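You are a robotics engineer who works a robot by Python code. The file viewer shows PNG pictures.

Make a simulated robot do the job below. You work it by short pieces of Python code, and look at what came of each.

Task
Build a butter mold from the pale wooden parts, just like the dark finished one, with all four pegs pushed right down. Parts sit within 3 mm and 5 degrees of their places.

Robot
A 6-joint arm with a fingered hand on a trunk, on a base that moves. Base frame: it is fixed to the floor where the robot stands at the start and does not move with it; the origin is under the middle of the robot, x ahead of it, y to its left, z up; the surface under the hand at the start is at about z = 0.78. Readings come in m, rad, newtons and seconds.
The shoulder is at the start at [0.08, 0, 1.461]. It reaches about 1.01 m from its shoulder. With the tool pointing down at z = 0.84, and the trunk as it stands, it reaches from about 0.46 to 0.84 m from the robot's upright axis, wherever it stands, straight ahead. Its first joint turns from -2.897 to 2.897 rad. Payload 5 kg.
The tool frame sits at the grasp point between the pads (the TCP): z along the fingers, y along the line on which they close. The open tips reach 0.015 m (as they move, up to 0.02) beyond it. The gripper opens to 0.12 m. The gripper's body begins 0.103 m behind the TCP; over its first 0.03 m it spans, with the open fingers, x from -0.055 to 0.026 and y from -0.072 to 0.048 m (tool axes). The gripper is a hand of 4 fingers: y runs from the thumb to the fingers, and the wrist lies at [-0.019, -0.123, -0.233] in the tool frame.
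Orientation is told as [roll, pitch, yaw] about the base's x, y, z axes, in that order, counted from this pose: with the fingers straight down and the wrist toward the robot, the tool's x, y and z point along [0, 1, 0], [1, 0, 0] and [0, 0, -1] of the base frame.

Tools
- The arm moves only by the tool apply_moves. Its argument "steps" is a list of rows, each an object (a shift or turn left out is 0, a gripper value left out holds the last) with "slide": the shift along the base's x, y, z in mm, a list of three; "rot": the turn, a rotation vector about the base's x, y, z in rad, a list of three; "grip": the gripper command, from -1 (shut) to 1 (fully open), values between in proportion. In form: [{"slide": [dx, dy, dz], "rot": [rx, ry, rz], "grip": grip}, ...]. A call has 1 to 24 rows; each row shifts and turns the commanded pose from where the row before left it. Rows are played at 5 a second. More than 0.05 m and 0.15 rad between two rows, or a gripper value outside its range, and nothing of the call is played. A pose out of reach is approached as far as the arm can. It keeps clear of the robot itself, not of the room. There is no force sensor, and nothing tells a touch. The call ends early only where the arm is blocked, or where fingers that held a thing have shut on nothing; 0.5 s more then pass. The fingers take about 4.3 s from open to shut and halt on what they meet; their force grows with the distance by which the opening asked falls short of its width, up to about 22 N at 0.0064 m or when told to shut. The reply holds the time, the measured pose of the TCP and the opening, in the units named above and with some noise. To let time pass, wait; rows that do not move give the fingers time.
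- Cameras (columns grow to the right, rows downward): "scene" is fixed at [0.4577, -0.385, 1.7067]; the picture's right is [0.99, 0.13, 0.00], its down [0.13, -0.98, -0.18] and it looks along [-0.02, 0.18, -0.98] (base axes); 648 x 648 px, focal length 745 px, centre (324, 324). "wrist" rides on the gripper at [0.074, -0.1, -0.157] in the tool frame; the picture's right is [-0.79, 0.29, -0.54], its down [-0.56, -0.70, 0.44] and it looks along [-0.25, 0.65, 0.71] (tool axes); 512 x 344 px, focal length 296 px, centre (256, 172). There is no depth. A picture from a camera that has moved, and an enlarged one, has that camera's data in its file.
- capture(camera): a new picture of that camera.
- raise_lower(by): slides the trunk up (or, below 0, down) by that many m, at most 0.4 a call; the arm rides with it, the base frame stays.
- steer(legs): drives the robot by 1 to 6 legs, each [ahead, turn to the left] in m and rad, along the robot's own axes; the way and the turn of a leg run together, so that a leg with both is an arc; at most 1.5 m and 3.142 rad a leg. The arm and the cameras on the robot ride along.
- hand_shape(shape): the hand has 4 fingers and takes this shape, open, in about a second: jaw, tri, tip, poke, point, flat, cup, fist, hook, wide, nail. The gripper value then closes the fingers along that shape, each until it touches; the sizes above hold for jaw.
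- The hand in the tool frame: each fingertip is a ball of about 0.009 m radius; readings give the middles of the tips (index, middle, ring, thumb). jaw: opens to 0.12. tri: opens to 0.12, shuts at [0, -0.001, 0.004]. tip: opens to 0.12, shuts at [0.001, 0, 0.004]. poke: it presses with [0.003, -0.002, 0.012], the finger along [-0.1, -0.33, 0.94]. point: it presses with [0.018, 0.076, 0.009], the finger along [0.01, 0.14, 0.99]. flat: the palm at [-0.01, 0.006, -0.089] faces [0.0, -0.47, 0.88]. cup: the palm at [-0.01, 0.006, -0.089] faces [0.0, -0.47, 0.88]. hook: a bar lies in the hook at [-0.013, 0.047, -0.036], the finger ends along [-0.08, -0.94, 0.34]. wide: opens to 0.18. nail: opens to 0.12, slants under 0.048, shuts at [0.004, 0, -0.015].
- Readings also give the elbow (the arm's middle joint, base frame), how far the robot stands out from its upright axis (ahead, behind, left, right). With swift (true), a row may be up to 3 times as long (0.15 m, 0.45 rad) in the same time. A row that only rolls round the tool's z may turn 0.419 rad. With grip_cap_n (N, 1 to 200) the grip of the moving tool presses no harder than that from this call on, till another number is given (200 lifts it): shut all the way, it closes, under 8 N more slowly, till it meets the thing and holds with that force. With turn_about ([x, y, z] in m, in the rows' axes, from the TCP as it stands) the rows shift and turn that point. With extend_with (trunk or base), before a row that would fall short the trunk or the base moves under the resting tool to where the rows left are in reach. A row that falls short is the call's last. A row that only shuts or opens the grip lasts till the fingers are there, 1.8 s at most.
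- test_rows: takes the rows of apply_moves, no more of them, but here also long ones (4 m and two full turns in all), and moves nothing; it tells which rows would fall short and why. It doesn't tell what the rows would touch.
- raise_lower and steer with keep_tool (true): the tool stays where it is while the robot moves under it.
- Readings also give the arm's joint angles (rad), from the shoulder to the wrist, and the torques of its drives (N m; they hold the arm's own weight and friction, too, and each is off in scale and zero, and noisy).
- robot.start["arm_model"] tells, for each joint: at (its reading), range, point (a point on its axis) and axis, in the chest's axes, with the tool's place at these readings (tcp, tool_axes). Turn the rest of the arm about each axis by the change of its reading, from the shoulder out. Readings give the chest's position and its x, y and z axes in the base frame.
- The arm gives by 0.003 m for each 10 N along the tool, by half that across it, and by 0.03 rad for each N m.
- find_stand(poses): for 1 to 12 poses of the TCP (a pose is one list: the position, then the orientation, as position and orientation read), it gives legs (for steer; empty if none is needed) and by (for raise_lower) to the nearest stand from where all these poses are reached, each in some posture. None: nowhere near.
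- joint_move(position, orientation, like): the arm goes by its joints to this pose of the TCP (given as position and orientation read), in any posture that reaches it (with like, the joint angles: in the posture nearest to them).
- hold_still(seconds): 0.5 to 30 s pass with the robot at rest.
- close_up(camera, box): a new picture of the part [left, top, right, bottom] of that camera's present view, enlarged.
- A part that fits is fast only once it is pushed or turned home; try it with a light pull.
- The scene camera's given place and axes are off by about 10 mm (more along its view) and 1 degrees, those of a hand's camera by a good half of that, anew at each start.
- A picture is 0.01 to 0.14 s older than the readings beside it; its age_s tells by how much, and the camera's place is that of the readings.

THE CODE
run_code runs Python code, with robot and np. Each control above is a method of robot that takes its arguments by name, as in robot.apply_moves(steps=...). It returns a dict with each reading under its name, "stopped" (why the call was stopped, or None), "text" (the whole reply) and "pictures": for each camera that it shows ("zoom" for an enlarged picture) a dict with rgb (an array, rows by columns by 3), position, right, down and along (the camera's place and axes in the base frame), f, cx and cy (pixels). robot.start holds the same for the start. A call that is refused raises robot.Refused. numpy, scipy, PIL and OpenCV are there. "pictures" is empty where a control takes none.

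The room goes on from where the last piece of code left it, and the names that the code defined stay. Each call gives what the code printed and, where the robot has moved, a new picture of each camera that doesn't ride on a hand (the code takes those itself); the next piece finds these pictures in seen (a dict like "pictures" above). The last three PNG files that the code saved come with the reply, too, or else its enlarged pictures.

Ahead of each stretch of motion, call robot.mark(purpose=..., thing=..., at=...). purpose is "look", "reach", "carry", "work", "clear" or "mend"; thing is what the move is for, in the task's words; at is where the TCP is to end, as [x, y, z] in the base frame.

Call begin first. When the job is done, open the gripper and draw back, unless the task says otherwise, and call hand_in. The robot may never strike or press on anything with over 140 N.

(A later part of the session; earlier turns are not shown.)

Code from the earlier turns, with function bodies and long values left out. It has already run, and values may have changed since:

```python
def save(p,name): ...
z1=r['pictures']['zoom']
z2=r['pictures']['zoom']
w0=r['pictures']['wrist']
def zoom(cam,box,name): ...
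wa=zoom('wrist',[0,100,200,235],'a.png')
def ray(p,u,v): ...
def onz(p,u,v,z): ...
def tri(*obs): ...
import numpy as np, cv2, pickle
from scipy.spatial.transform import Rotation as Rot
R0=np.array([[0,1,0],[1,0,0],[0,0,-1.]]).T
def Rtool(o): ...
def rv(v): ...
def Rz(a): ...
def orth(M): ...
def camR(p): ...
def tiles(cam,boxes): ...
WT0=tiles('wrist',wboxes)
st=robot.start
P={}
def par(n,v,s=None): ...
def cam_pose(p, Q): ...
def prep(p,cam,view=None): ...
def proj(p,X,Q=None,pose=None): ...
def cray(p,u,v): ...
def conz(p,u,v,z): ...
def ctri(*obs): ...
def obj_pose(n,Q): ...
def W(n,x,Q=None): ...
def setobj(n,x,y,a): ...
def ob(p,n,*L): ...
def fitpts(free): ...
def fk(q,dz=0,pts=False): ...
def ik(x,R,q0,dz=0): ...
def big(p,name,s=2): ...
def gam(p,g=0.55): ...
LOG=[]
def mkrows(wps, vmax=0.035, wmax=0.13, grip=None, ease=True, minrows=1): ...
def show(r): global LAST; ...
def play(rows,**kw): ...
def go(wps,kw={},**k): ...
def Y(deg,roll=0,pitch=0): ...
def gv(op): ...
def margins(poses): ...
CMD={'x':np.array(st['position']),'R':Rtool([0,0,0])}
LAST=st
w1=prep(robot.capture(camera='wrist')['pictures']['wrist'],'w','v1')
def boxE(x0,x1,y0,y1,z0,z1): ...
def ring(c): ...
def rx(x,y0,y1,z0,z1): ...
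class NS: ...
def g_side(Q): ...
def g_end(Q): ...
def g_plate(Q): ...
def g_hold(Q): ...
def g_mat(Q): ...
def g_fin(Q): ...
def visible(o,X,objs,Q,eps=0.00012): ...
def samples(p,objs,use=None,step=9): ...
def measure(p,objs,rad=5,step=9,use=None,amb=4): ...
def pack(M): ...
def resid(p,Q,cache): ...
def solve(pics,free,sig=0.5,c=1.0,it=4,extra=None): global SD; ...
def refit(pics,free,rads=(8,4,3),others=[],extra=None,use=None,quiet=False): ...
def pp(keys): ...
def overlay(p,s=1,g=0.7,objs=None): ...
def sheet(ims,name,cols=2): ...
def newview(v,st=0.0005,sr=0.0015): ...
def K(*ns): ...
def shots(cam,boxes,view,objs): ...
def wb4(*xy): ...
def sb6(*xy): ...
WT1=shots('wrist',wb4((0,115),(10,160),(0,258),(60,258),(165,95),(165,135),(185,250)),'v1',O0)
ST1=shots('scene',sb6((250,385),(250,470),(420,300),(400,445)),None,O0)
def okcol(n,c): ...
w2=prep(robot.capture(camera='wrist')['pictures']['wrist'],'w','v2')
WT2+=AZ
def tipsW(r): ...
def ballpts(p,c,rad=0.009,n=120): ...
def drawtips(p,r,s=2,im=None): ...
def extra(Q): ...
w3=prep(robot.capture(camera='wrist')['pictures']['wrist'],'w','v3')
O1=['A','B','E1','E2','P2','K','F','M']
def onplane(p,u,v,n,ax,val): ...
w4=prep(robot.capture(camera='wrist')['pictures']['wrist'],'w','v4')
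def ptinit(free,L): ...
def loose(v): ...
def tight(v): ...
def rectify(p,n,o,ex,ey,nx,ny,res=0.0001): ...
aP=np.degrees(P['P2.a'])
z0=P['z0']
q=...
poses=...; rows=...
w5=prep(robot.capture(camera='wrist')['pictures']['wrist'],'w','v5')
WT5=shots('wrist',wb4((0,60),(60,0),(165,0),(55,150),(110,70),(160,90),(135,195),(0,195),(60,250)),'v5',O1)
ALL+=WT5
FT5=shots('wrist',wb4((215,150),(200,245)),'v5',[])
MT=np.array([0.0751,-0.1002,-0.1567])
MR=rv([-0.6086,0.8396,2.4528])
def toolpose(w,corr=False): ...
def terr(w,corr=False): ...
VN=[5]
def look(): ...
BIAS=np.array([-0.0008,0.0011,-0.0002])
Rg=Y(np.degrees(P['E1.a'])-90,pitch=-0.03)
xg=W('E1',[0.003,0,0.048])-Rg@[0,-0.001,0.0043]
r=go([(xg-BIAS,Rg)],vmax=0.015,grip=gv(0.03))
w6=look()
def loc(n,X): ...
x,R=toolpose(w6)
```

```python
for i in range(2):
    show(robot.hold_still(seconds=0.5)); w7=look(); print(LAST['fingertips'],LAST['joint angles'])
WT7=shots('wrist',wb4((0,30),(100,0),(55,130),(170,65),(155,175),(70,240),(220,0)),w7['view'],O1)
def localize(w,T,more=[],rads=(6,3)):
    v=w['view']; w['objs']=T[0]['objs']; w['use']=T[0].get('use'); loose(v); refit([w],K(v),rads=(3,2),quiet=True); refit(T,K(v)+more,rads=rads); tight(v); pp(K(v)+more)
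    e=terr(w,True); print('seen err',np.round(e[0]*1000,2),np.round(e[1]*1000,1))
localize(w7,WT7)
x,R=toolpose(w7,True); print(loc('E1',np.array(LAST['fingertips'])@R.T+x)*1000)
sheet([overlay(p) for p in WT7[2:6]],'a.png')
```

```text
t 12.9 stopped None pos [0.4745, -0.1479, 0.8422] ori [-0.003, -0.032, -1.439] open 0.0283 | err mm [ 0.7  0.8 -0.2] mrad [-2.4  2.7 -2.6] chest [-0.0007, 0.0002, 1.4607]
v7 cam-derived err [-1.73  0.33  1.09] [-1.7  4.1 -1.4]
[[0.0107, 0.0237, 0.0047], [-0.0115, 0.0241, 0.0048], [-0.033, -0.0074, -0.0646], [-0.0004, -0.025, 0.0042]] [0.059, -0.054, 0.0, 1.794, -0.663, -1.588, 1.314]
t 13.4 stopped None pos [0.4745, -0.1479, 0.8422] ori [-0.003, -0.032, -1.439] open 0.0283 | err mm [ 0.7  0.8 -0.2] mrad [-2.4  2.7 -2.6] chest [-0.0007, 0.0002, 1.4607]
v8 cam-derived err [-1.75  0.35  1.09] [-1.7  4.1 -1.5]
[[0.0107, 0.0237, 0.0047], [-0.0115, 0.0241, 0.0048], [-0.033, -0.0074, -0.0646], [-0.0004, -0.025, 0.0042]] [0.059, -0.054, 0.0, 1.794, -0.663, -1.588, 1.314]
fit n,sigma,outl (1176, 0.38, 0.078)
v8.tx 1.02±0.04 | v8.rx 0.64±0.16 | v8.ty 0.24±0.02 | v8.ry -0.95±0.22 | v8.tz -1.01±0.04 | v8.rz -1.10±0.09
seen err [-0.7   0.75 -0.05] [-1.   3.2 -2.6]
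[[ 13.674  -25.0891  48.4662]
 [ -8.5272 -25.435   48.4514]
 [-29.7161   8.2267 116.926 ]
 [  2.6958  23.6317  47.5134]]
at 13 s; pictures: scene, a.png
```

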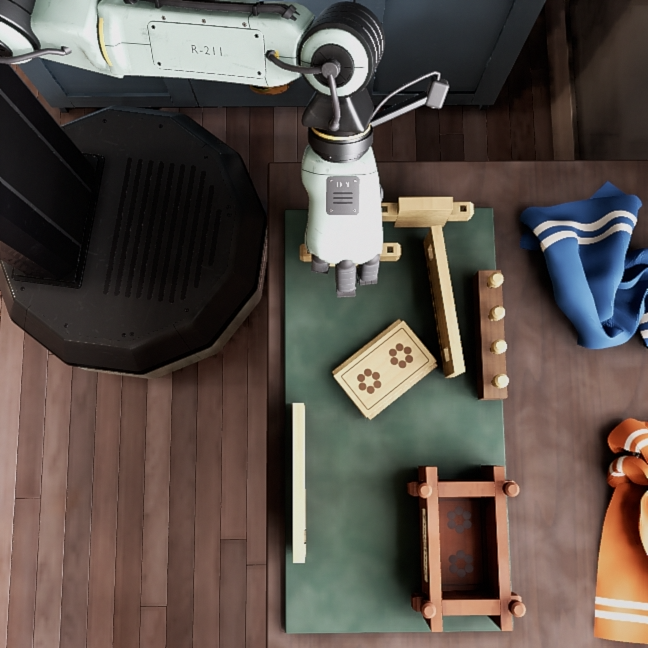

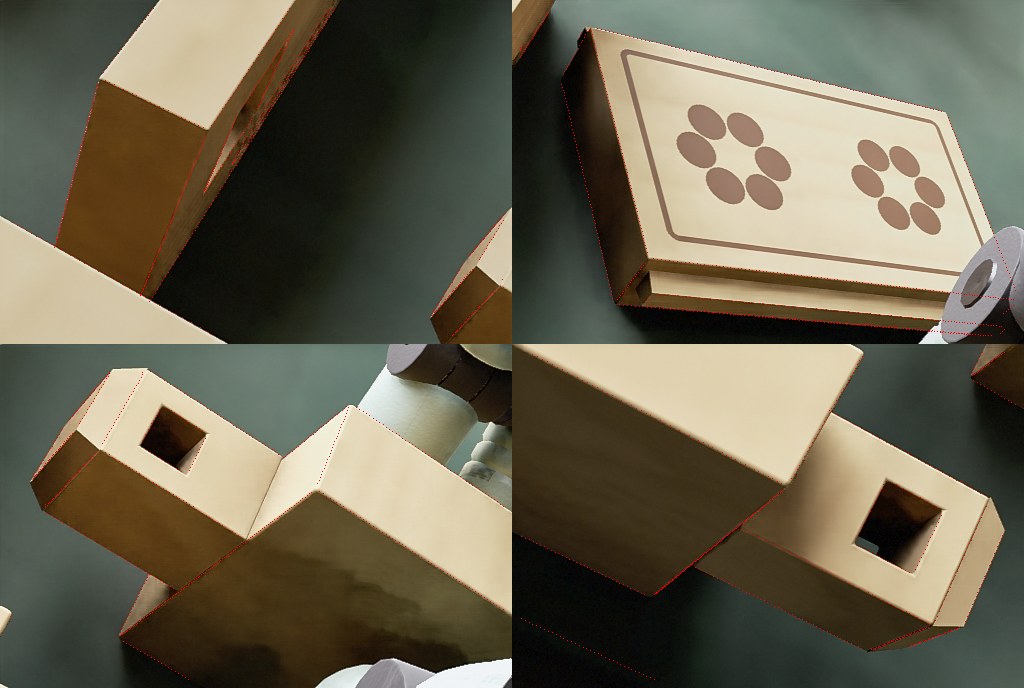

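```python
r=play([{'grip':-1},{},{}],grip_cap_n=10); print(r['fingertips'])
w=look()
def free6(n,src):
    for k in 'xya': par(n+'.'+k,P[src+'.'+k])
    for k in 'zrp': par(n+'.'+k,P.get(src+'.'+k,0))
free6('Eh','E1')
O2=['A','B','Eh','E2','P2','K','F','M']
T=shots('wrist',wb4((0,30),(100,0),(55,130),(170,65),(155,175),(180,200),(70,240),(220,0)),w['view'],O2)
T+=shots('scene',sb6((295,200)),None,O2)
localize(w,T,K('Eh'),rads=(12,8,4,3)); pp(K('E1'))
sheet([overlay(p) for p in [T[4],T[5],T[-1]]],'a.png'); WG=w
```

```text
t 15.3 stopped None pos [0.4745, -0.1479, 0.8422] ori [-0.003, -0.032, -1.439] open 0.0111 | err mm [ 0.7  0.8 -0.2] mrad [-2.4  2.7 -2.6] chest [-0.0006, 0.0002, 1.4607]
[[0.0116, 0.0137, 0.0036], [-0.011, 0.0161, 0.005], [-0.0326, -0.0076, -0.0743], [0.0001, -0.015, 0.0025]]
v9 cam-derived err [-1.72  0.32  1.09] [-1.9  3.9 -1.6]
fit n,sigma,outl (1488, 0.33, 0.091)
v9.tx 1.00±0.04 | v9.rx 0.84±0.16 | v9.ty 0.19±0.02 | v9.ry -0.85±0.25 | v9.tz -1.03±0.04 | v9.rz -1.05±0.09 | Eh.x 469.03±0.03 | Eh.y -147.36±0.04 | Eh.a 160.12±0.40 | Eh.z 0.61±0.04 | Eh.r 25.44±0.87 | Eh.p 13.78±0.59
seen err [-0.71  0.71 -0.09] [-1.   3.  -2.6]
E1.x 469.87±0.00 | E1.y -147.12±0.00 | E1.a 134.30±0.00
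at 15 s; pictures: scene, a.png
```

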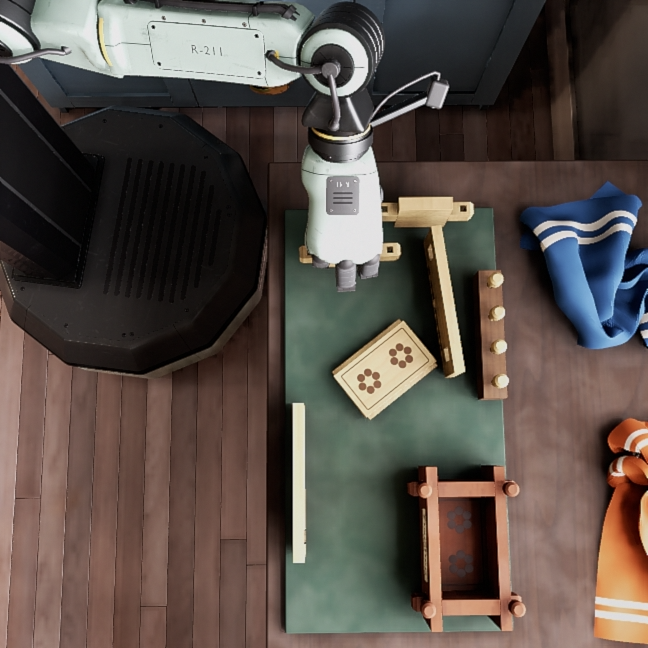

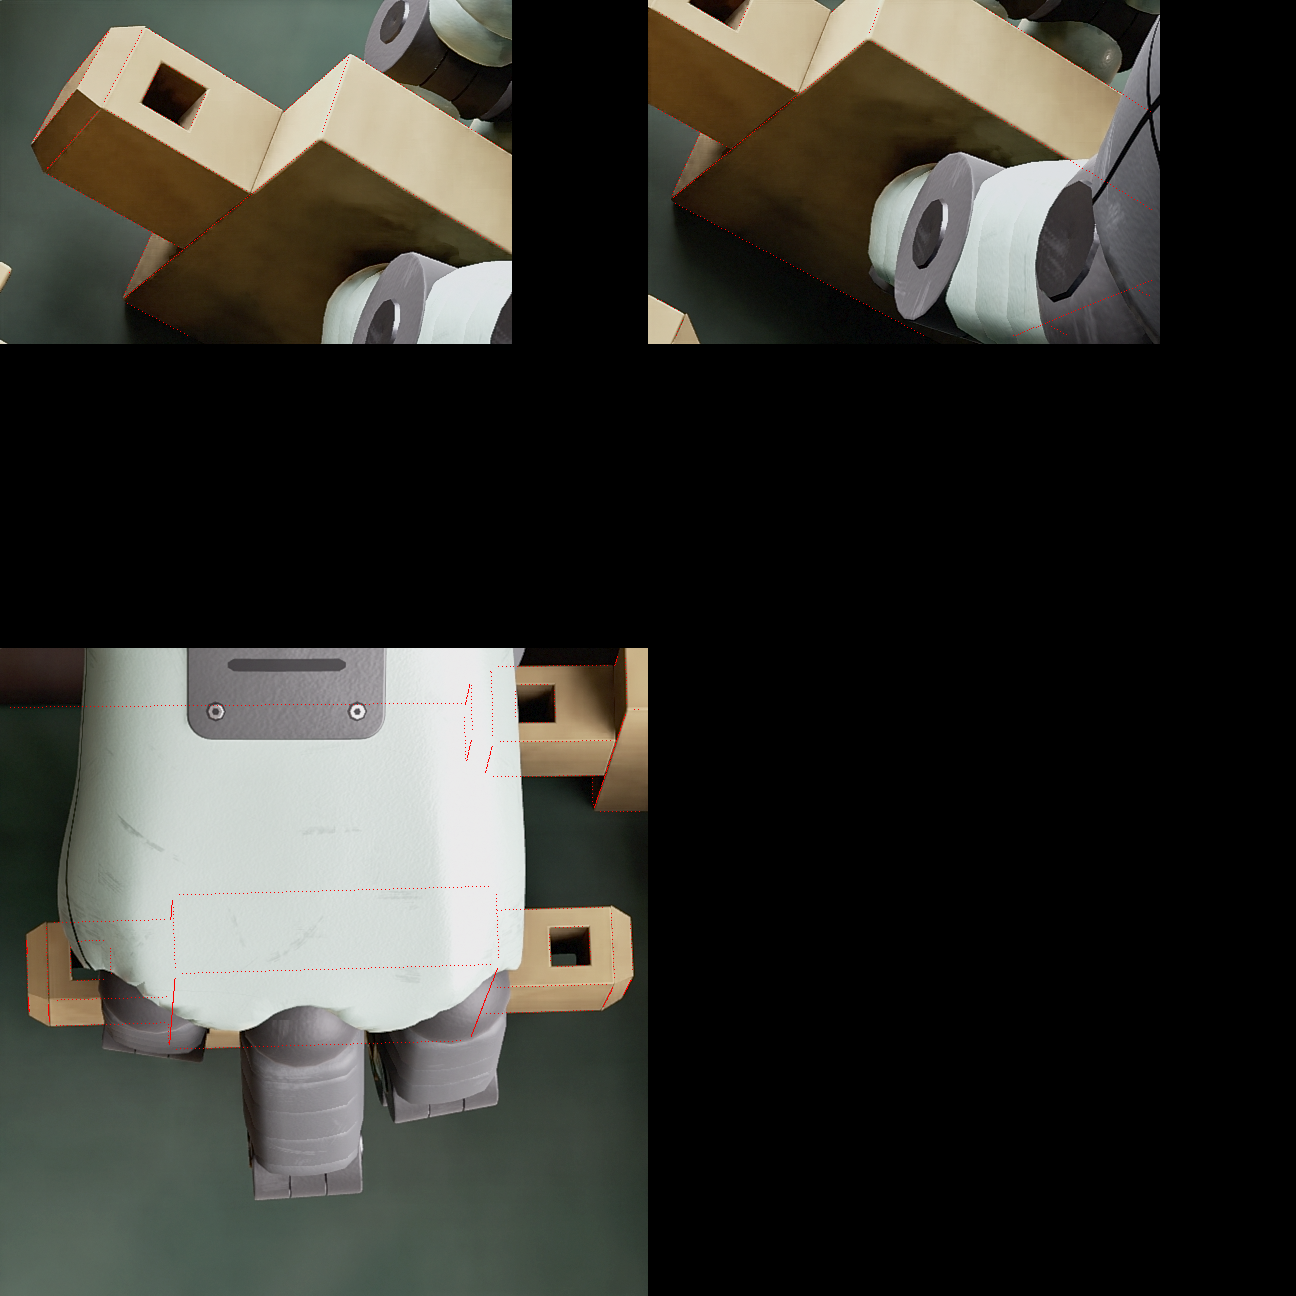

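```python
FZ=shots('wrist',wb4((225,125)),w['view'],[])[0]
xT,RT=toolpose(w,True)
def intool(p,u,v,ax,val,pose=None):
    x,R=pose or (xT,RT); o,d=cray(p,u,v); o=(o-x)@R; d=d@R; return np.round((o+d*(val-o[ax])/d[ax])*1000,1)
for z in (-0.02,-0.035,-0.05): print(z,intool(T[-1],255,551,2,z),intool(T[-1],361,547,2,z),intool(T[-1],498,456,2,z),intool(T[-1],103,401,2,z),intool(T[-1],204,414,2,z))
big(gam(FZ),'a.png')
```

```text
-0.02 [-19.5  56.2 -20. ] [  1.2  55.5 -20. ] [ 28.3  37.3 -20. ] [-49.   25.9 -20. ] [-29.2  28.6 -20. ]
-0.035 [-19.9  59.8 -35. ] [  0.4  59.1 -35. ] [ 27.   41.3 -35. ] [-48.9  30.  -35. ] [-29.4  32.7 -35. ]
-0.05 [-20.3  63.4 -50. ] [ -0.4  62.7 -50. ] [ 25.8  45.2 -50. ] [-48.8  34.2 -50. ] [-29.7  36.8 -50. ]
at 15 s; pictures: a.png
```

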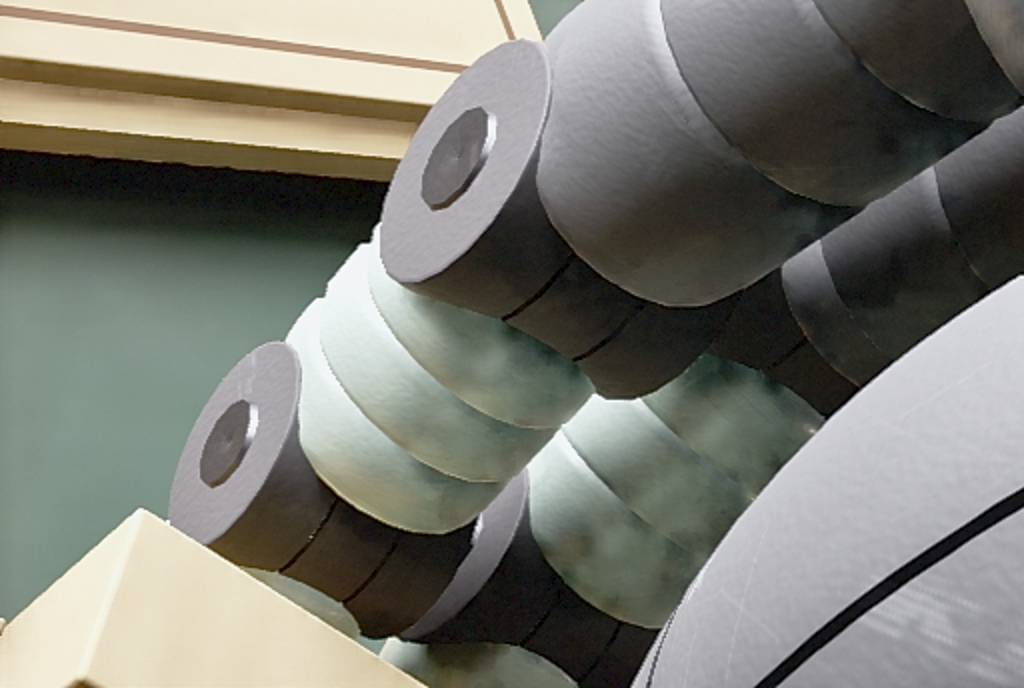

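```python
print('mid DIP',intool(FZ,234,272,0,-0.001),'idx PIP',intool(FZ,229,80,0,0.027),'idx DIP',intool(FZ,114,221,0,0.023),'thumb IP',intool(T[5],281,233,0,0.012))
cornersA=W('A',np.array([[s*.006,y,.07] for s in (-1,1) for y in np.linspace(-.088,-.05,5)]))
for off in (0,0.008,0.014):
    Rt=Y(aP-90-1.5); xt_=W('P2',[0.003+off,-0.0633,0.0525])
    print(off,np.round((cornersA[:5]-xt_)@Rt*1000,1).tolist())
```

```text
mid DIP [-1.  30.4 -9.5] idx PIP [ 27.   26.7 -45.4] idx DIP [ 23.   22.6 -11.9] thumb IP [ 12.  -28.6 -20.3]
0 [[-27.9, 43.1, -17.5], [-20.3, 48.7, -17.5], [-12.6, 54.4, -17.5], [-5.0, 60.0, -17.5], [2.7, 65.6, -17.5]]
0.008 [[-35.9, 43.3, -17.5], [-28.3, 49.0, -17.5], [-20.6, 54.6, -17.5], [-13.0, 60.2, -17.5], [-5.3, 65.8, -17.5]]
0.014 [[-41.9, 43.5, -17.5], [-34.3, 49.1, -17.5], [-26.6, 54.7, -17.5], [-19.0, 60.4, -17.5], [-11.3, 66.0, -17.5]]
at 15 s; pictures: none, as the robot has not moved
```

```python
def inhand(n):   # object pose relative to the commanded tool pose (includes present arm error)
    t,R=obj_pose(n,P); return CMD['R'].T@(t-CMD['x']-BIAS),CMD['R'].T@R
def tool_for(H,t,R):
    Rt=R@H[1].T; return np.asarray(t)-Rt@H[0]-BIAS,Rt
H=inhand('Eh'); a0=P['Eh.a']; a1=P['P2.a']+np.pi
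tgt=W('P2',[-0.001,-0.0655,0.004])
wps=[tool_for(H,[0.470,-0.155,z0+0.018],Rz(a0+0.05)),tool_for(H,[0.478,-0.22,z0+0.034],Rz(a0+0.9)),tool_for(H,tgt+[0.006,0.018,0.028],Rz(a1-0.2)),tool_for(H,tgt+[0,0,0.020],Rz(a1)),tool_for(H,tgt,Rz(a1))]
rows,poses=mkrows(wps[:4],vmax=0.02,wmax=0.13); print(len(rows),margins(poses)); print(robot.test_rows(steps=rows[:24])['text'])
print(wps[-1][0],Rot.from_matrix(wps[-1][1]@R0.T).as_euler('xyz'))
```

```text
19 [0.43, 0.49, 0.59, 0.61, 0.59, 0.58, 0.58, 0.59, 0.62, 0.65, 0.7, 0.7, 0.63, 0.56, 0.49, 0.42, 0.36, 0.3, 0.28]
every row is in reach
fingertips at the last pose, as now bent (base frame): [[0.484, -0.307, 0.862], [0.5, -0.323, 0.862], [0.498, -0.358, 0.939], [0.471, -0.336, 0.862]]
[ 0.4824 -0.327   0.8459] [ 0.0144 -0.0551  0.7709]
at 15 s; pictures: scene
```

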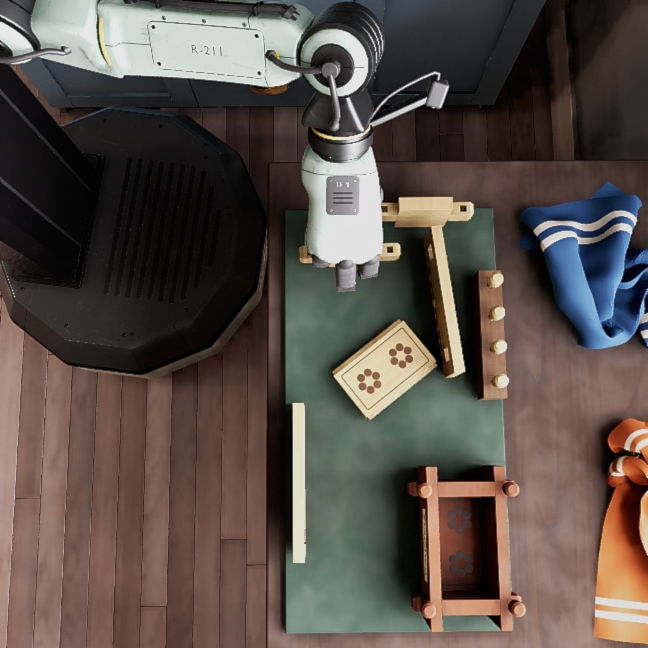

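```python
robot.mark(purpose='carry',thing='pale end piece',at=[float(a) for a in wps[-1][0]-[0,0,0.004]])
r=play(rows+[{},{}]); print(r['fingertips'])
def setheld(n,H):
    t=CMD['x']+BIAS+CMD['R']@H[0]; R=CMD['R']@H[1]; a=np.arctan2(R[1,0]-R[0,1],R[0,0]+R[1,1]); e=Rot.from_matrix(Rz(a).T@R).as_rotvec()
    for k,v in zip('xyzarp',[t[0],t[1],t[2]-P['z0'],a,e[0],e[1]]): P[n+'.'+k]=float(v)
setheld('Eh',H)
w=look(); sheet([drawtips(w,LAST,2,overlay(w,2,objs=O2))],'a.png')
```

```text
t 19.6 stopped None pos [0.4812, -0.3266, 0.8658] ori [0.014, -0.054, 0.768] open 0.0091 | err mm [-1.2  0.4 -0.1] mrad [-1.1  0.5 -2.9] chest [-0.0008, 0.0001, 1.4607]
[[0.0109, 0.0138, 0.005], [-0.011, 0.0161, 0.005], [-0.0321, -0.0046, -0.0782], [-0.0001, -0.0161, 0.0036]]
v10 cam-derived err [ 0.35 -0.64  0.89] [ 0.7 -0.5 -3.8]
at 20 s; pictures: scene, a.png
```

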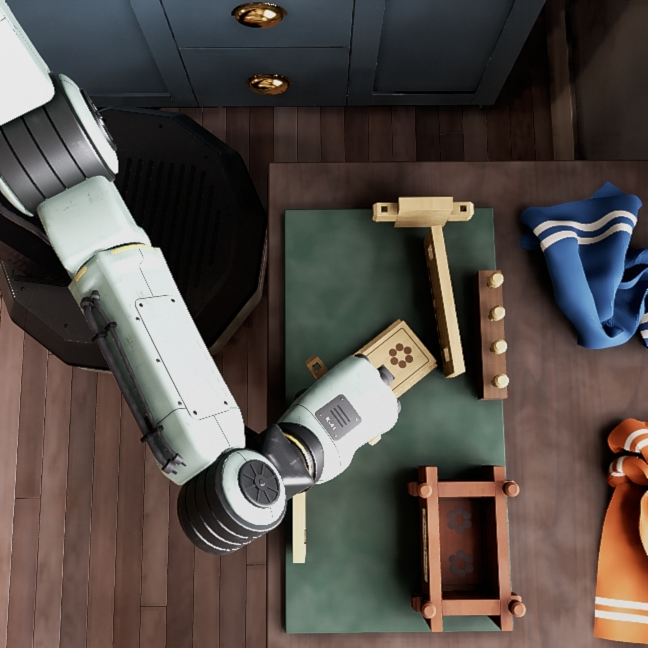

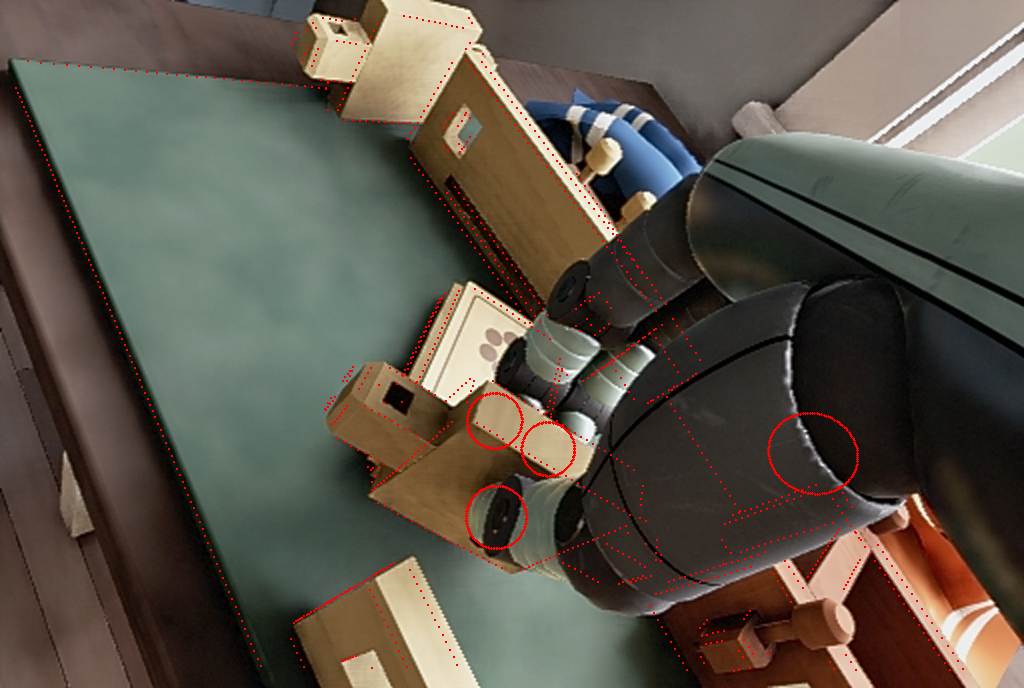

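```python
HP=np.array([[244,185],[262,150],[275,128],[345,84],[370,62],[512,85],[512,344],[500,344],[455,258],[330,312],[285,302],[232,280],[230,245],[255,234],[290,236],[297,222],[250,198]],np.float32)
def wmask(p,u):
    s=296.0/p['f']; return cv2.pointPolygonTest(HP,(float((u[0]-p['cx'])*s+256),float((u[1]-p['cy'])*s+172)),False)>=0
def initview(w):
    v=w['view']; Rc=CMD['R']@MR; oc=CMD['x']+BIAS+CMD['R']@MT
    for k,a,b in zip('xyz',oc-w['o'],Rot.from_matrix(Rc@w['R'].T).as_rotvec()): P[v+'.t'+k]=float(a);P[v+'.r'+k]=float(b)
def wshots(w,boxes,objs):
    T=shots('wrist',boxes,w['view'],objs)
    for p in T+[w]: p['mask']=wmask
    return T
initview(w)
T=wshots(w,wb4((140,0),(200,35),(190,120),(155,175),(180,205),(130,258),(335,258),(0,20)),O2)
T+=shots('scene',sb6((295,345)),None,O2)
pp(K('Eh'))
localize(w,T,K('Eh'),rads=(8,6,4,3))
def rel(n,m):
    t,R=obj_pose(n,P);t2,R2=obj_pose(m,P); Rr=R2.T@R
    if Rr[0,0]<0: Rr=Rr@Rz(np.pi)
    return np.round((t-t2)@R2*1000,2),np.round(Rot.from_matrix(Rr).as_rotvec()*1000,1)
print(rel('Eh','P2'))
sheet([overlay(p) for p in T[1:7]],'a.png');sheet([overlay(T[-1])],'b.png')
KEEP=[(w,T)]
```

```text
Eh.x 484.12±0.03 | Eh.y -327.79±0.04 | Eh.a 2368.09±0.40 | Eh.z 24.00±0.04 | Eh.r 0.00±0.87 | Eh.p -0.00±0.59
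fit n,sigma,outl (1392, 0.37, 0.071)
v10.tx -1.91±0.03 | v10.rx -1.24±0.12 | v10.ty 0.46±0.04 | v10.ry -0.64±0.22 | v10.tz -1.49±0.06 | v10.rz 1.68±0.11 | Eh.x 482.36±0.04 | Eh.y -327.33±0.04 | Eh.a 2375.35±0.68 | Eh.z 22.87±0.06 | Eh.r -21.53±0.70 | Eh.p -41.57±0.66
seen err [-1.5  -0.14 -0.55] [-0.6 -1.1 -2.1]
(array([ -2.58, -66.41,  22.87]), array([21.4, 41.7,  7.3]))
at 20 s; pictures: a.png, b.png
```

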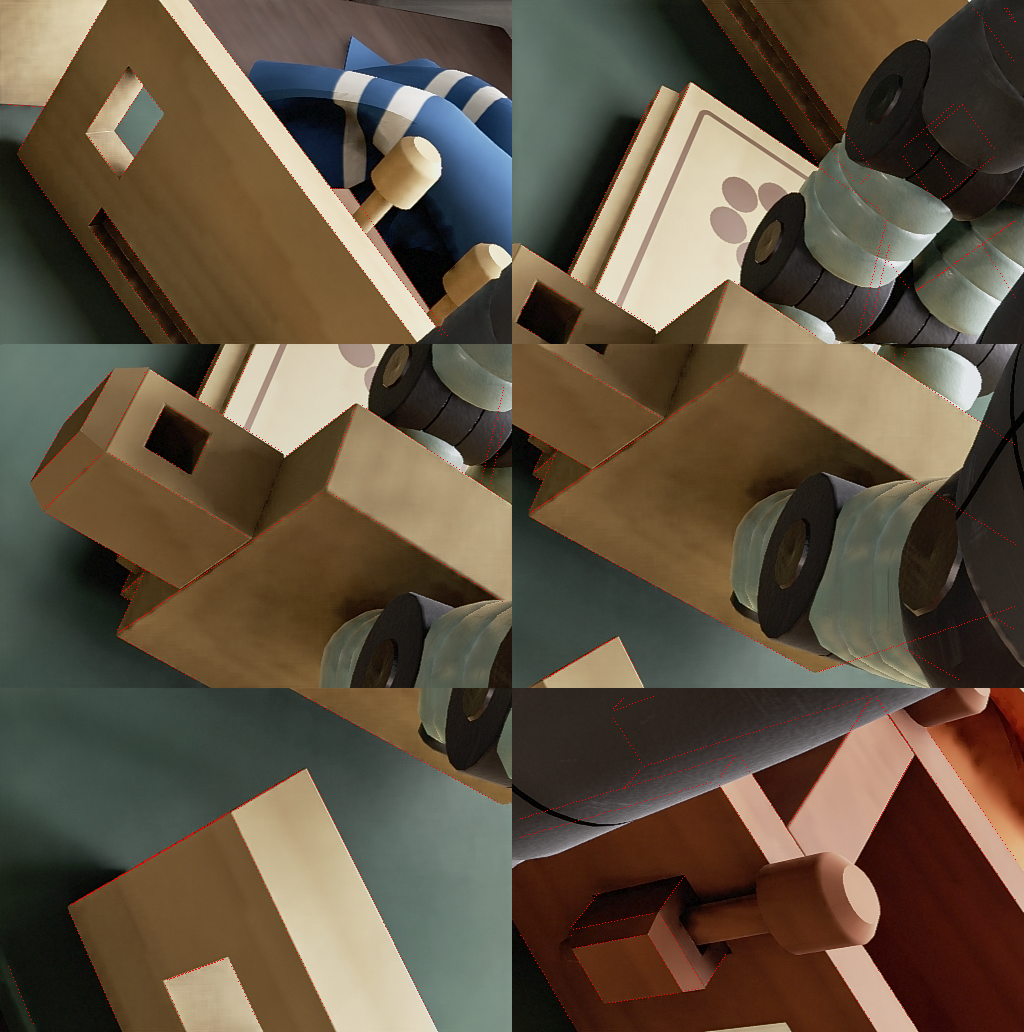

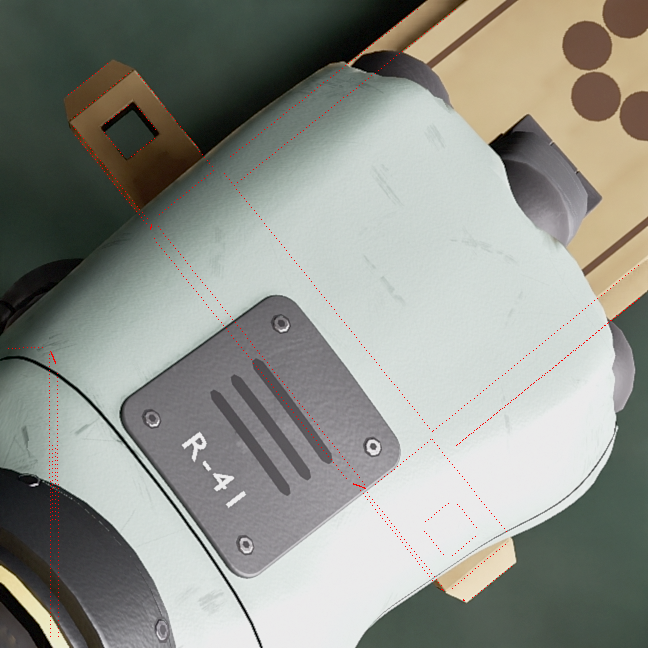

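```python
H=inhand('Eh'); H1=H
r=go([tool_for(H,W('P2',[-0.001,-0.0648,0.012]),Rz(a1)),tool_for(H,W('P2',[-0.001,-0.0642,0.0018]),Rz(a1))],vmax=0.007,wmax=0.02); show(robot.hold_still(seconds=0.5)); print(LAST['fingertips'])
def check(n,H,wboxes,sboxes,objs,more=[],rads=(8,5,3)):
    setheld(n,H); w=look(); initview(w)
    T=wshots(w,wboxes,objs)+(shots('scene',sboxes,None,objs) if sboxes else [])
    localize(w,T,K(n)+more,rads=rads); KEEP.append((w,T)); return w,T
w,T=check('Eh',H,wb4((140,0),(205,20),(195,105),(155,175),(180,205),(135,258),(335,250),(0,10)),sb6((295,345)),O2)
print(rel('Eh','P2')); H=inhand('Eh'); print((H[0]-H1[0])*1000,Rot.from_matrix(H[1]@H1[1].T).as_rotvec()*1000)
sheet([overlay(p) for p in T[1:7]],'a.png')
```

```text
t 21.1 stopped None pos [0.4843, -0.3235, 0.8444] ori [-0.025, -0.034, 0.771] open 0.0092 | err mm [ 0.   0.7 -0.3] mrad [1.4 2.6 5.6] chest [-0.0006, -0.0001, 1.4607]
t 21.6 stopped None pos [0.4842, -0.3236, 0.8446] ori [-0.025, -0.034, 0.771] open 0.0092 | err mm [-0.1  0.6 -0.1] mrad [1.4 2.6 5.6] chest [-0.0006, -0.0001, 1.4607]
[[0.0109, 0.0138, 0.005], [-0.011, 0.0161, 0.005], [-0.0321, -0.0046, -0.0782], [-0.0001, -0.0161, 0.0036]]
v11 cam-derived err [ 0.16  0.47 -0.08] [1.6 3.7 3.5]
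fit n,sigma,outl (1312, 0.35, 0.072)
v11.tx -1.14±0.03 | v11.rx -0.31±0.11 | v11.ty -0.21±0.03 | v11.ry -0.69±0.22 | v11.tz -0.23±0.06 | v11.rz -0.33±0.10 | Eh.x 486.51±0.04 | Eh.y -327.38±0.03 | Eh.a 2357.77±0.37 | Eh.z 2.20±0.05 | Eh.r -0.33±0.69 | Eh.p 24.81±0.68
seen err [-0.87  0.17 -0.22] [1.3 3.  3.2]
(array([  0.42, -63.54,   2.2 ]), array([  0.2, -24.8, -10.3]))
[-1.4074  0.719  -0.3369] [ -0.7308 -25.1417   9.4719]
at 22 s; pictures: scene, a.png
```

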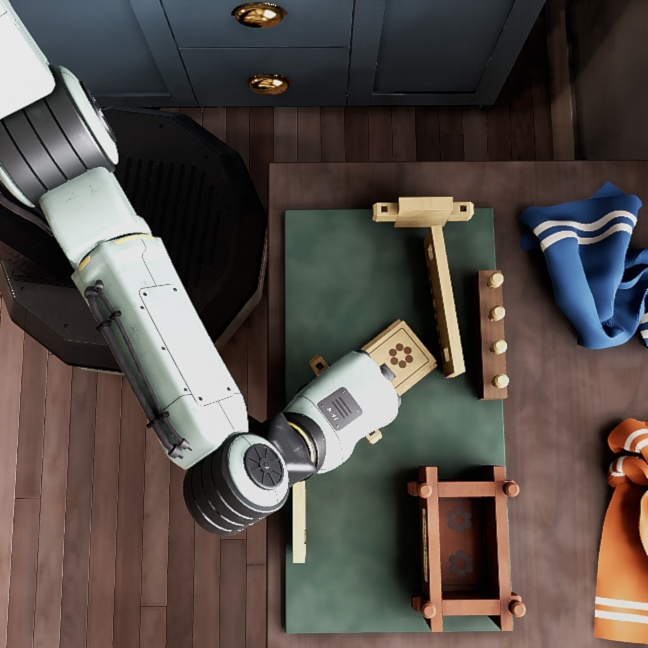

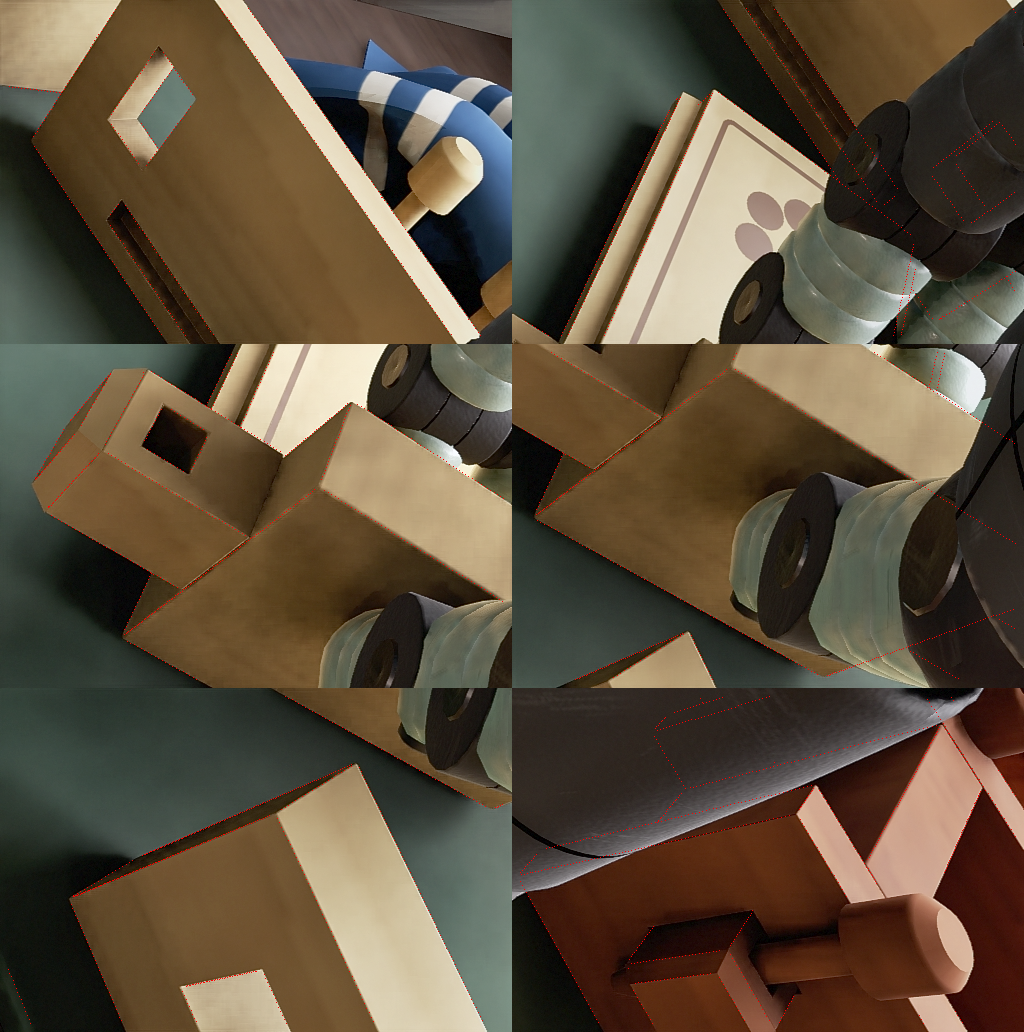

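```python
def quick(n,w,boxes,objs):
    T=wshots(w,boxes,objs); refit(T,K(n),rads=(8,5,3),use=[n],quiet=True); return T
for i in range(4):
    r=robot.hold_still(seconds=0.5); quick('Eh',w,wb4((155,175),(180,205)),O2); print(r['t'],rel('Eh','P2'),r['opening'],r['fingertips'])
sheet([np.zeros((8,8,3),np.uint8)],'a.png')
```

```text
22.1 (array([  0.21, -63.55,   2.34]), array([  0.4, -23.5,  -7.8])) 0.0092 [[0.0109, 0.0138, 0.005], [-0.011, 0.0161, 0.005], [-0.0321, -0.0046, -0.0782], [-0.0001, -0.0161, 0.0036]]
22.6 (array([  0.24, -63.47,   2.32]), array([  0.4, -23.2,  -7.8])) 0.0092 [[0.0109, 0.0138, 0.005], [-0.011, 0.0161, 0.005], [-0.0321, -0.0046, -0.0782], [-0.0001, -0.0161, 0.0036]]
23.1 (array([  0.26, -63.46,   2.29]), array([  0.5, -23.3,  -8.3])) 0.0092 [[0.0109, 0.0138, 0.005], [-0.011, 0.0161, 0.005], [-0.0321, -0.0046, -0.0782], [-0.0001, -0.0161, 0.0036]]
23.7 (array([  0.25, -63.45,   2.3 ]), array([  0.6, -23.1,  -7.9])) 0.0092 [[0.0109, 0.0138, 0.005], [-0.011, 0.0161, 0.005], [-0.0321, -0.0046, -0.0782], [-0.0001, -0.0161, 0.0036]]
at 24 s; pictures: scene, a.png
```

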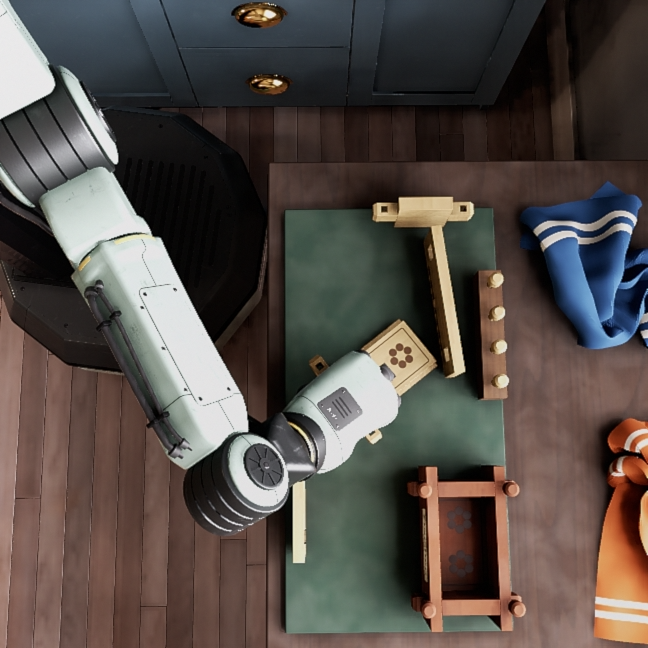

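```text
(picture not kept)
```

```python
H=inhand('Eh')
r=go([tool_for(H,W('P2',[-0.0005,-0.0633,-0.0001]),Rz(a1))],vmax=0.0015,wmax=0.015); show(robot.hold_still(seconds=0.5))
BX=wb4((140,0),(205,20),(195,105),(155,175),(180,205),(135,258),(335,250),(0,10))
w,T=check('Eh',H,BX,sb6((295,345)),O2); print(rel('Eh','P2'))
sheet([overlay(p) for p in T[3:5]],'a.png')
```

```text
t 24.4 stopped None pos [0.484, -0.3238, 0.842] ori [-0.004, -0.038, 0.769] open 0.0092 | err mm [-0.7  0.6 -0.4] mrad [ 3.6 -2.5 -3.6] chest [-0.0008, 0.0, 1.4607]
t 24.9 stopped None pos [0.4841, -0.3237, 0.842] ori [-0.004, -0.038, 0.769] open 0.0092 | err mm [-0.6  0.7 -0.4] mrad [ 3.6 -2.5 -3.6] chest [-0.0007, 0.0, 1.4607]
v12 cam-derived err [ 1.2   1.13 -0.07] [ 2.3 -2.6 -3.2]
fit n,sigma,outl (1311, 0.38, 0.056)
v12.tx -1.71±0.03 | v12.rx 0.14±0.11 | v12.ty -0.69±0.03 | v12.ry 0.41±0.23 | v12.tz 0.02±0.06 | v12.rz -1.11±0.09 | Eh.x 486.26±0.04 | Eh.y -326.54±0.03 | Eh.a 2364.16±0.43 | Eh.z 0.04±0.05 | Eh.r 1.21±0.69 | Eh.p -1.68±0.70
seen err [-0.55  0.32 -0.1 ] [ 2.4 -2.2 -4.3]
(array([ -0.34, -63.12,   0.04]), array([-1.2,  1.7, -3.9]))
at 25 s; pictures: scene, a.png
```

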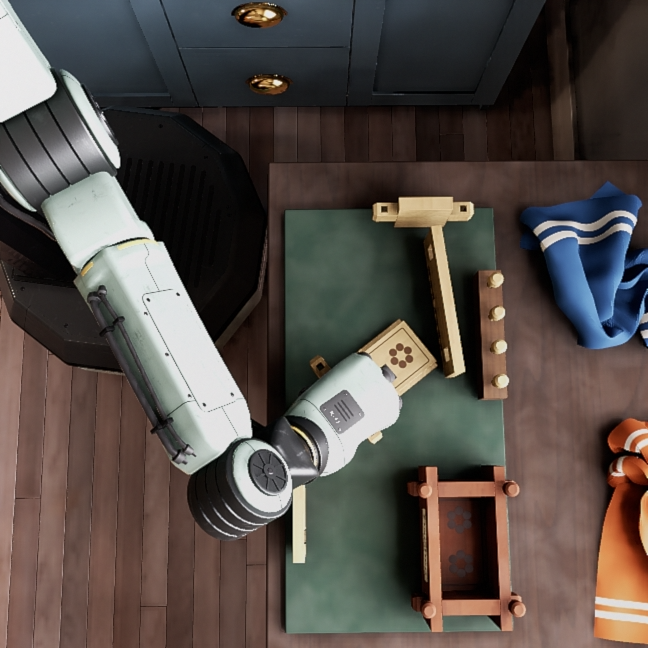

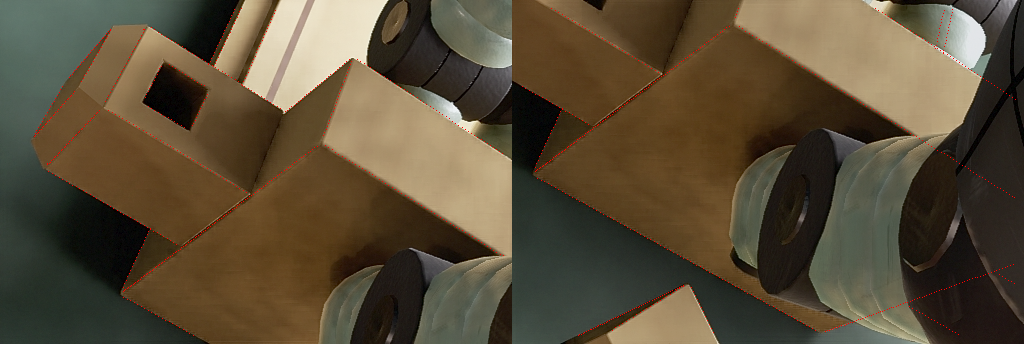

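```python
# peg top centres by triangulation
tops=[ctri((z2,586,263),(wa,259,82)),ctri((ST1[2],472,67),(WT1[0],134,113),(WT5[1],122,132)),ctri((ST1[2],482,273),(WT1[0],319,88),(WT5[1],248,53)),ctri((ST1[2],492,480),(WT1[0],475,68))]
for t,e in tops: print(loc('K',t)*1000,e,loc('B',t)*1000)
ft=[ctri((ST1[3],151,272),(WT0[4],402/2,538/2),(KEEP[1][1][6],431,222)),ctri((z1,466,117),(WT0[4],500/2,89/2),(WT1[4],173,75))]
for t,e in ft: print(loc('F',t)*1000,e)
def sideview(p,c,zt,h=0.07,wd=0.03,res=0.0001):
    o=cam_pose(p,P)[0]; d=c-o; d[2]=0; d/=np.linalg.norm(d); ex=np.array([d[1],-d[0],0])
    g=np.r_[c[:2],zt]+res*((np.arange(int(wd/res))-wd/res/2)[None,:,None]*ex+np.arange(int(h/res))[:,None,None]*np.array([0,0,-1.]))
    uv=proj(p,g)-.5; im=cv2.remap(gam(p,.5)['rgb'],uv[...,0].astype(np.float32),uv[...,1].astype(np.float32),cv2.INTER_CUBIC)
    for k in range(0,int(h*1000),5): cv2.line(im,(0,k*10),(12,k*10),(255,0,0)); cv2.putText(im,'%.0f'%((zt-P['z0'])*1000-k),(14,k*10+4),0,.4,(255,255,255))
    return im
sheet([sideview(WT5[0],tops[0][0],z0+.075),sideview(WT5[1],tops[1][0],z0+.075),sideview(KEEP[1][1][6],ft[0][0],z0+.09,h=.08),sideview(WT2[2],ft[0][0],z0+.09,h=.08)],'a.png',4)
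```

```text
[-0.6943 60.8497 73.7527] [0.22, 0.22] [-60.362  -15.9363  73.7527]
[-0.2876 20.4166 72.7371] [0.26, 0.28, 0.21] [-55.9013  24.2521  72.7371]
[ -0.0169 -19.867   72.4467] [0.45, 0.25, 0.42] [-51.3234  64.2757  72.4467]
[ -0.7783 -59.9186  73.4972] [0.01, 0.01] [-45.7489 103.9447  73.4972]
[-48.2369  65.2846  86.9814] [1.54, 1.49, 3.01]
[48.2041 63.9659 85.2345] [0.96, 1.04, 1.0]
at 25 s; pictures: a.png
```

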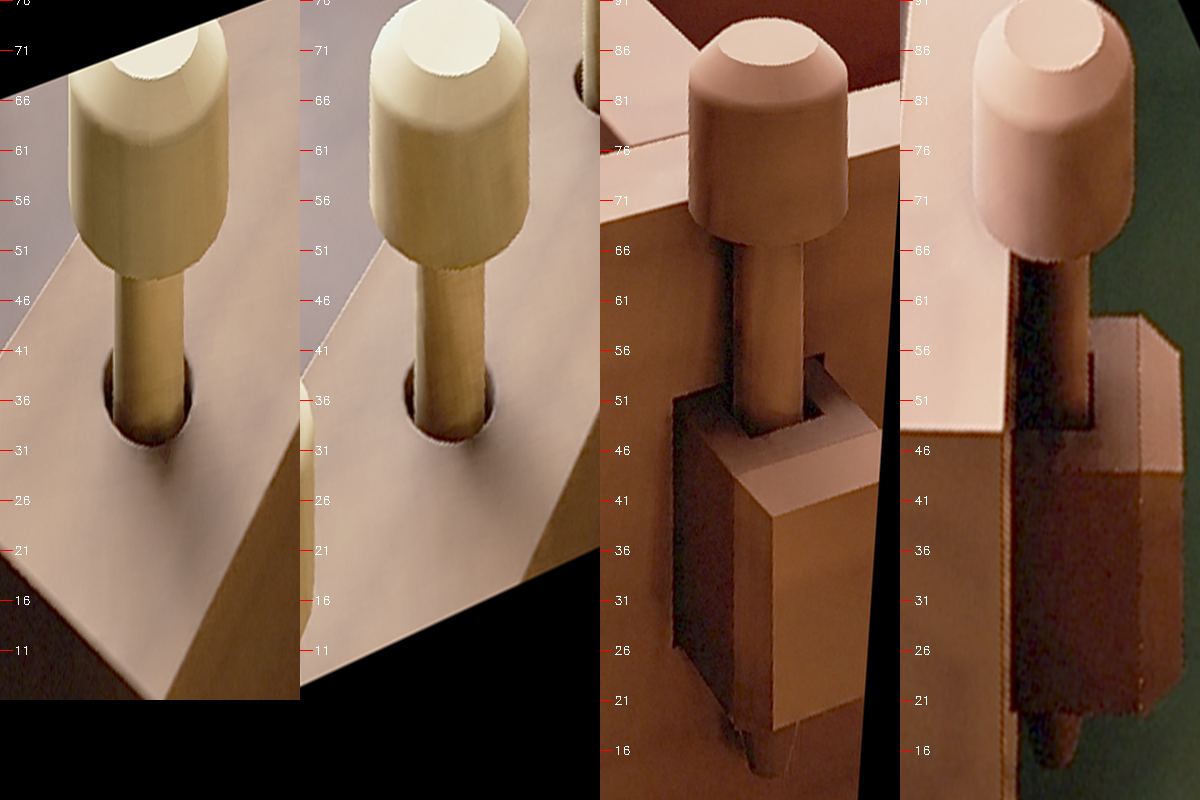

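```python
x0=CMD['x'].copy(); Rc=CMD['R'].copy()
robot.mark(purpose='clear',thing='pale end piece',at=[float(a) for a in x0+[0,0,0.04]])
r=play([{'grip':gv(0.027)}]); print(r['fingertips'])
```

```text
t 26.6 stopped None pos [0.4842, -0.3236, 0.8419] ori [-0.005, -0.037, 0.768] open 0.0269 | err mm [-0.5  0.8 -0.5] mrad [ 2.1 -2.5 -4.7] chest [-0.0006, 0.0, 1.4607]
[[0.0112, 0.0234, 0.0055], [-0.0109, 0.0228, 0.005], [-0.0331, -0.0088, -0.0659], [-0.0004, -0.0228, 0.0031]]
at 27 s; pictures: scene
```

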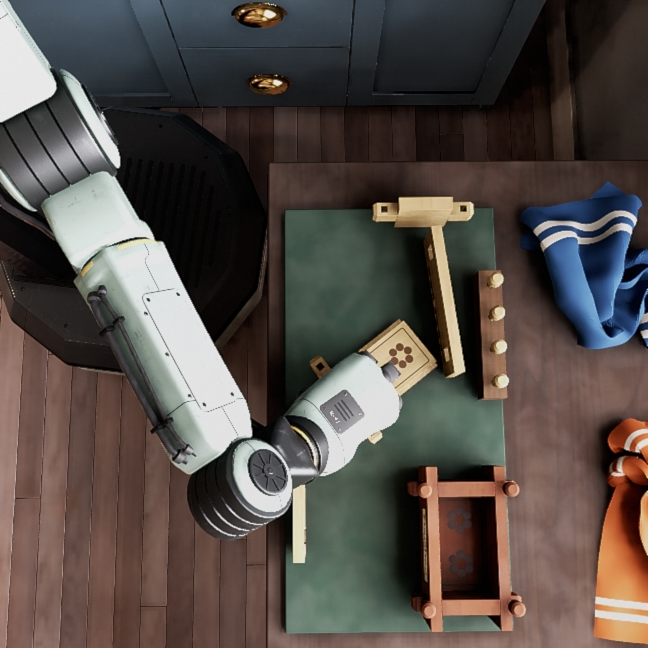

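```python
BIAS=np.array([-0.0007,0.0005,-0.0001])
Rg=Y(np.degrees(P['B.a']-np.pi-0.025),pitch=-0.035); xg=W('B',[0,-0.002,0.053])-Rg@[0,-0.0003,0.0043]
robot.mark(purpose='reach',thing='pale long side',at=[float(a) for a in xg])
rows,poses=mkrows([(x0+[0,0,0.038],Rc),((x0+xg)/2+[0,0,0.055],Y(29,pitch=-0.035)),(xg-BIAS+[0,0,0.04],Rg)],vmax=0.025,wmax=0.1); print(margins(poses))
r=play(rows+[{},{}])
setobj('Ea',P['Eh.x'],P['Eh.y'],P['Eh.a']); setobj('P3',P['P2.x'],P['P2.y'],P['P2.a'])
O3=['A','B','Ea','E2','P3','K','F','M']
w=look(); initview(w); sheet([drawtips(w,LAST,2,overlay(w,2,objs=O3))],'a.png')
```

```text
[0.32, 0.26, 0.27, 0.32, 0.37, 0.43, 0.49, 0.57, 0.64, 0.68]
t 29.2 stopped None pos [0.5908, -0.192, 0.8876] ori [0.001, -0.037, 0.235] open 0.0269 | err mm [-0.   1.7  0.3] mrad [ 1.4 -1.7  2.8] chest [-0.0007, 0.0, 1.4607]
v13 cam-derived err [2.06 0.65 1.43] [1.7 0.7 2. ]
at 29 s; pictures: scene, a.png
```

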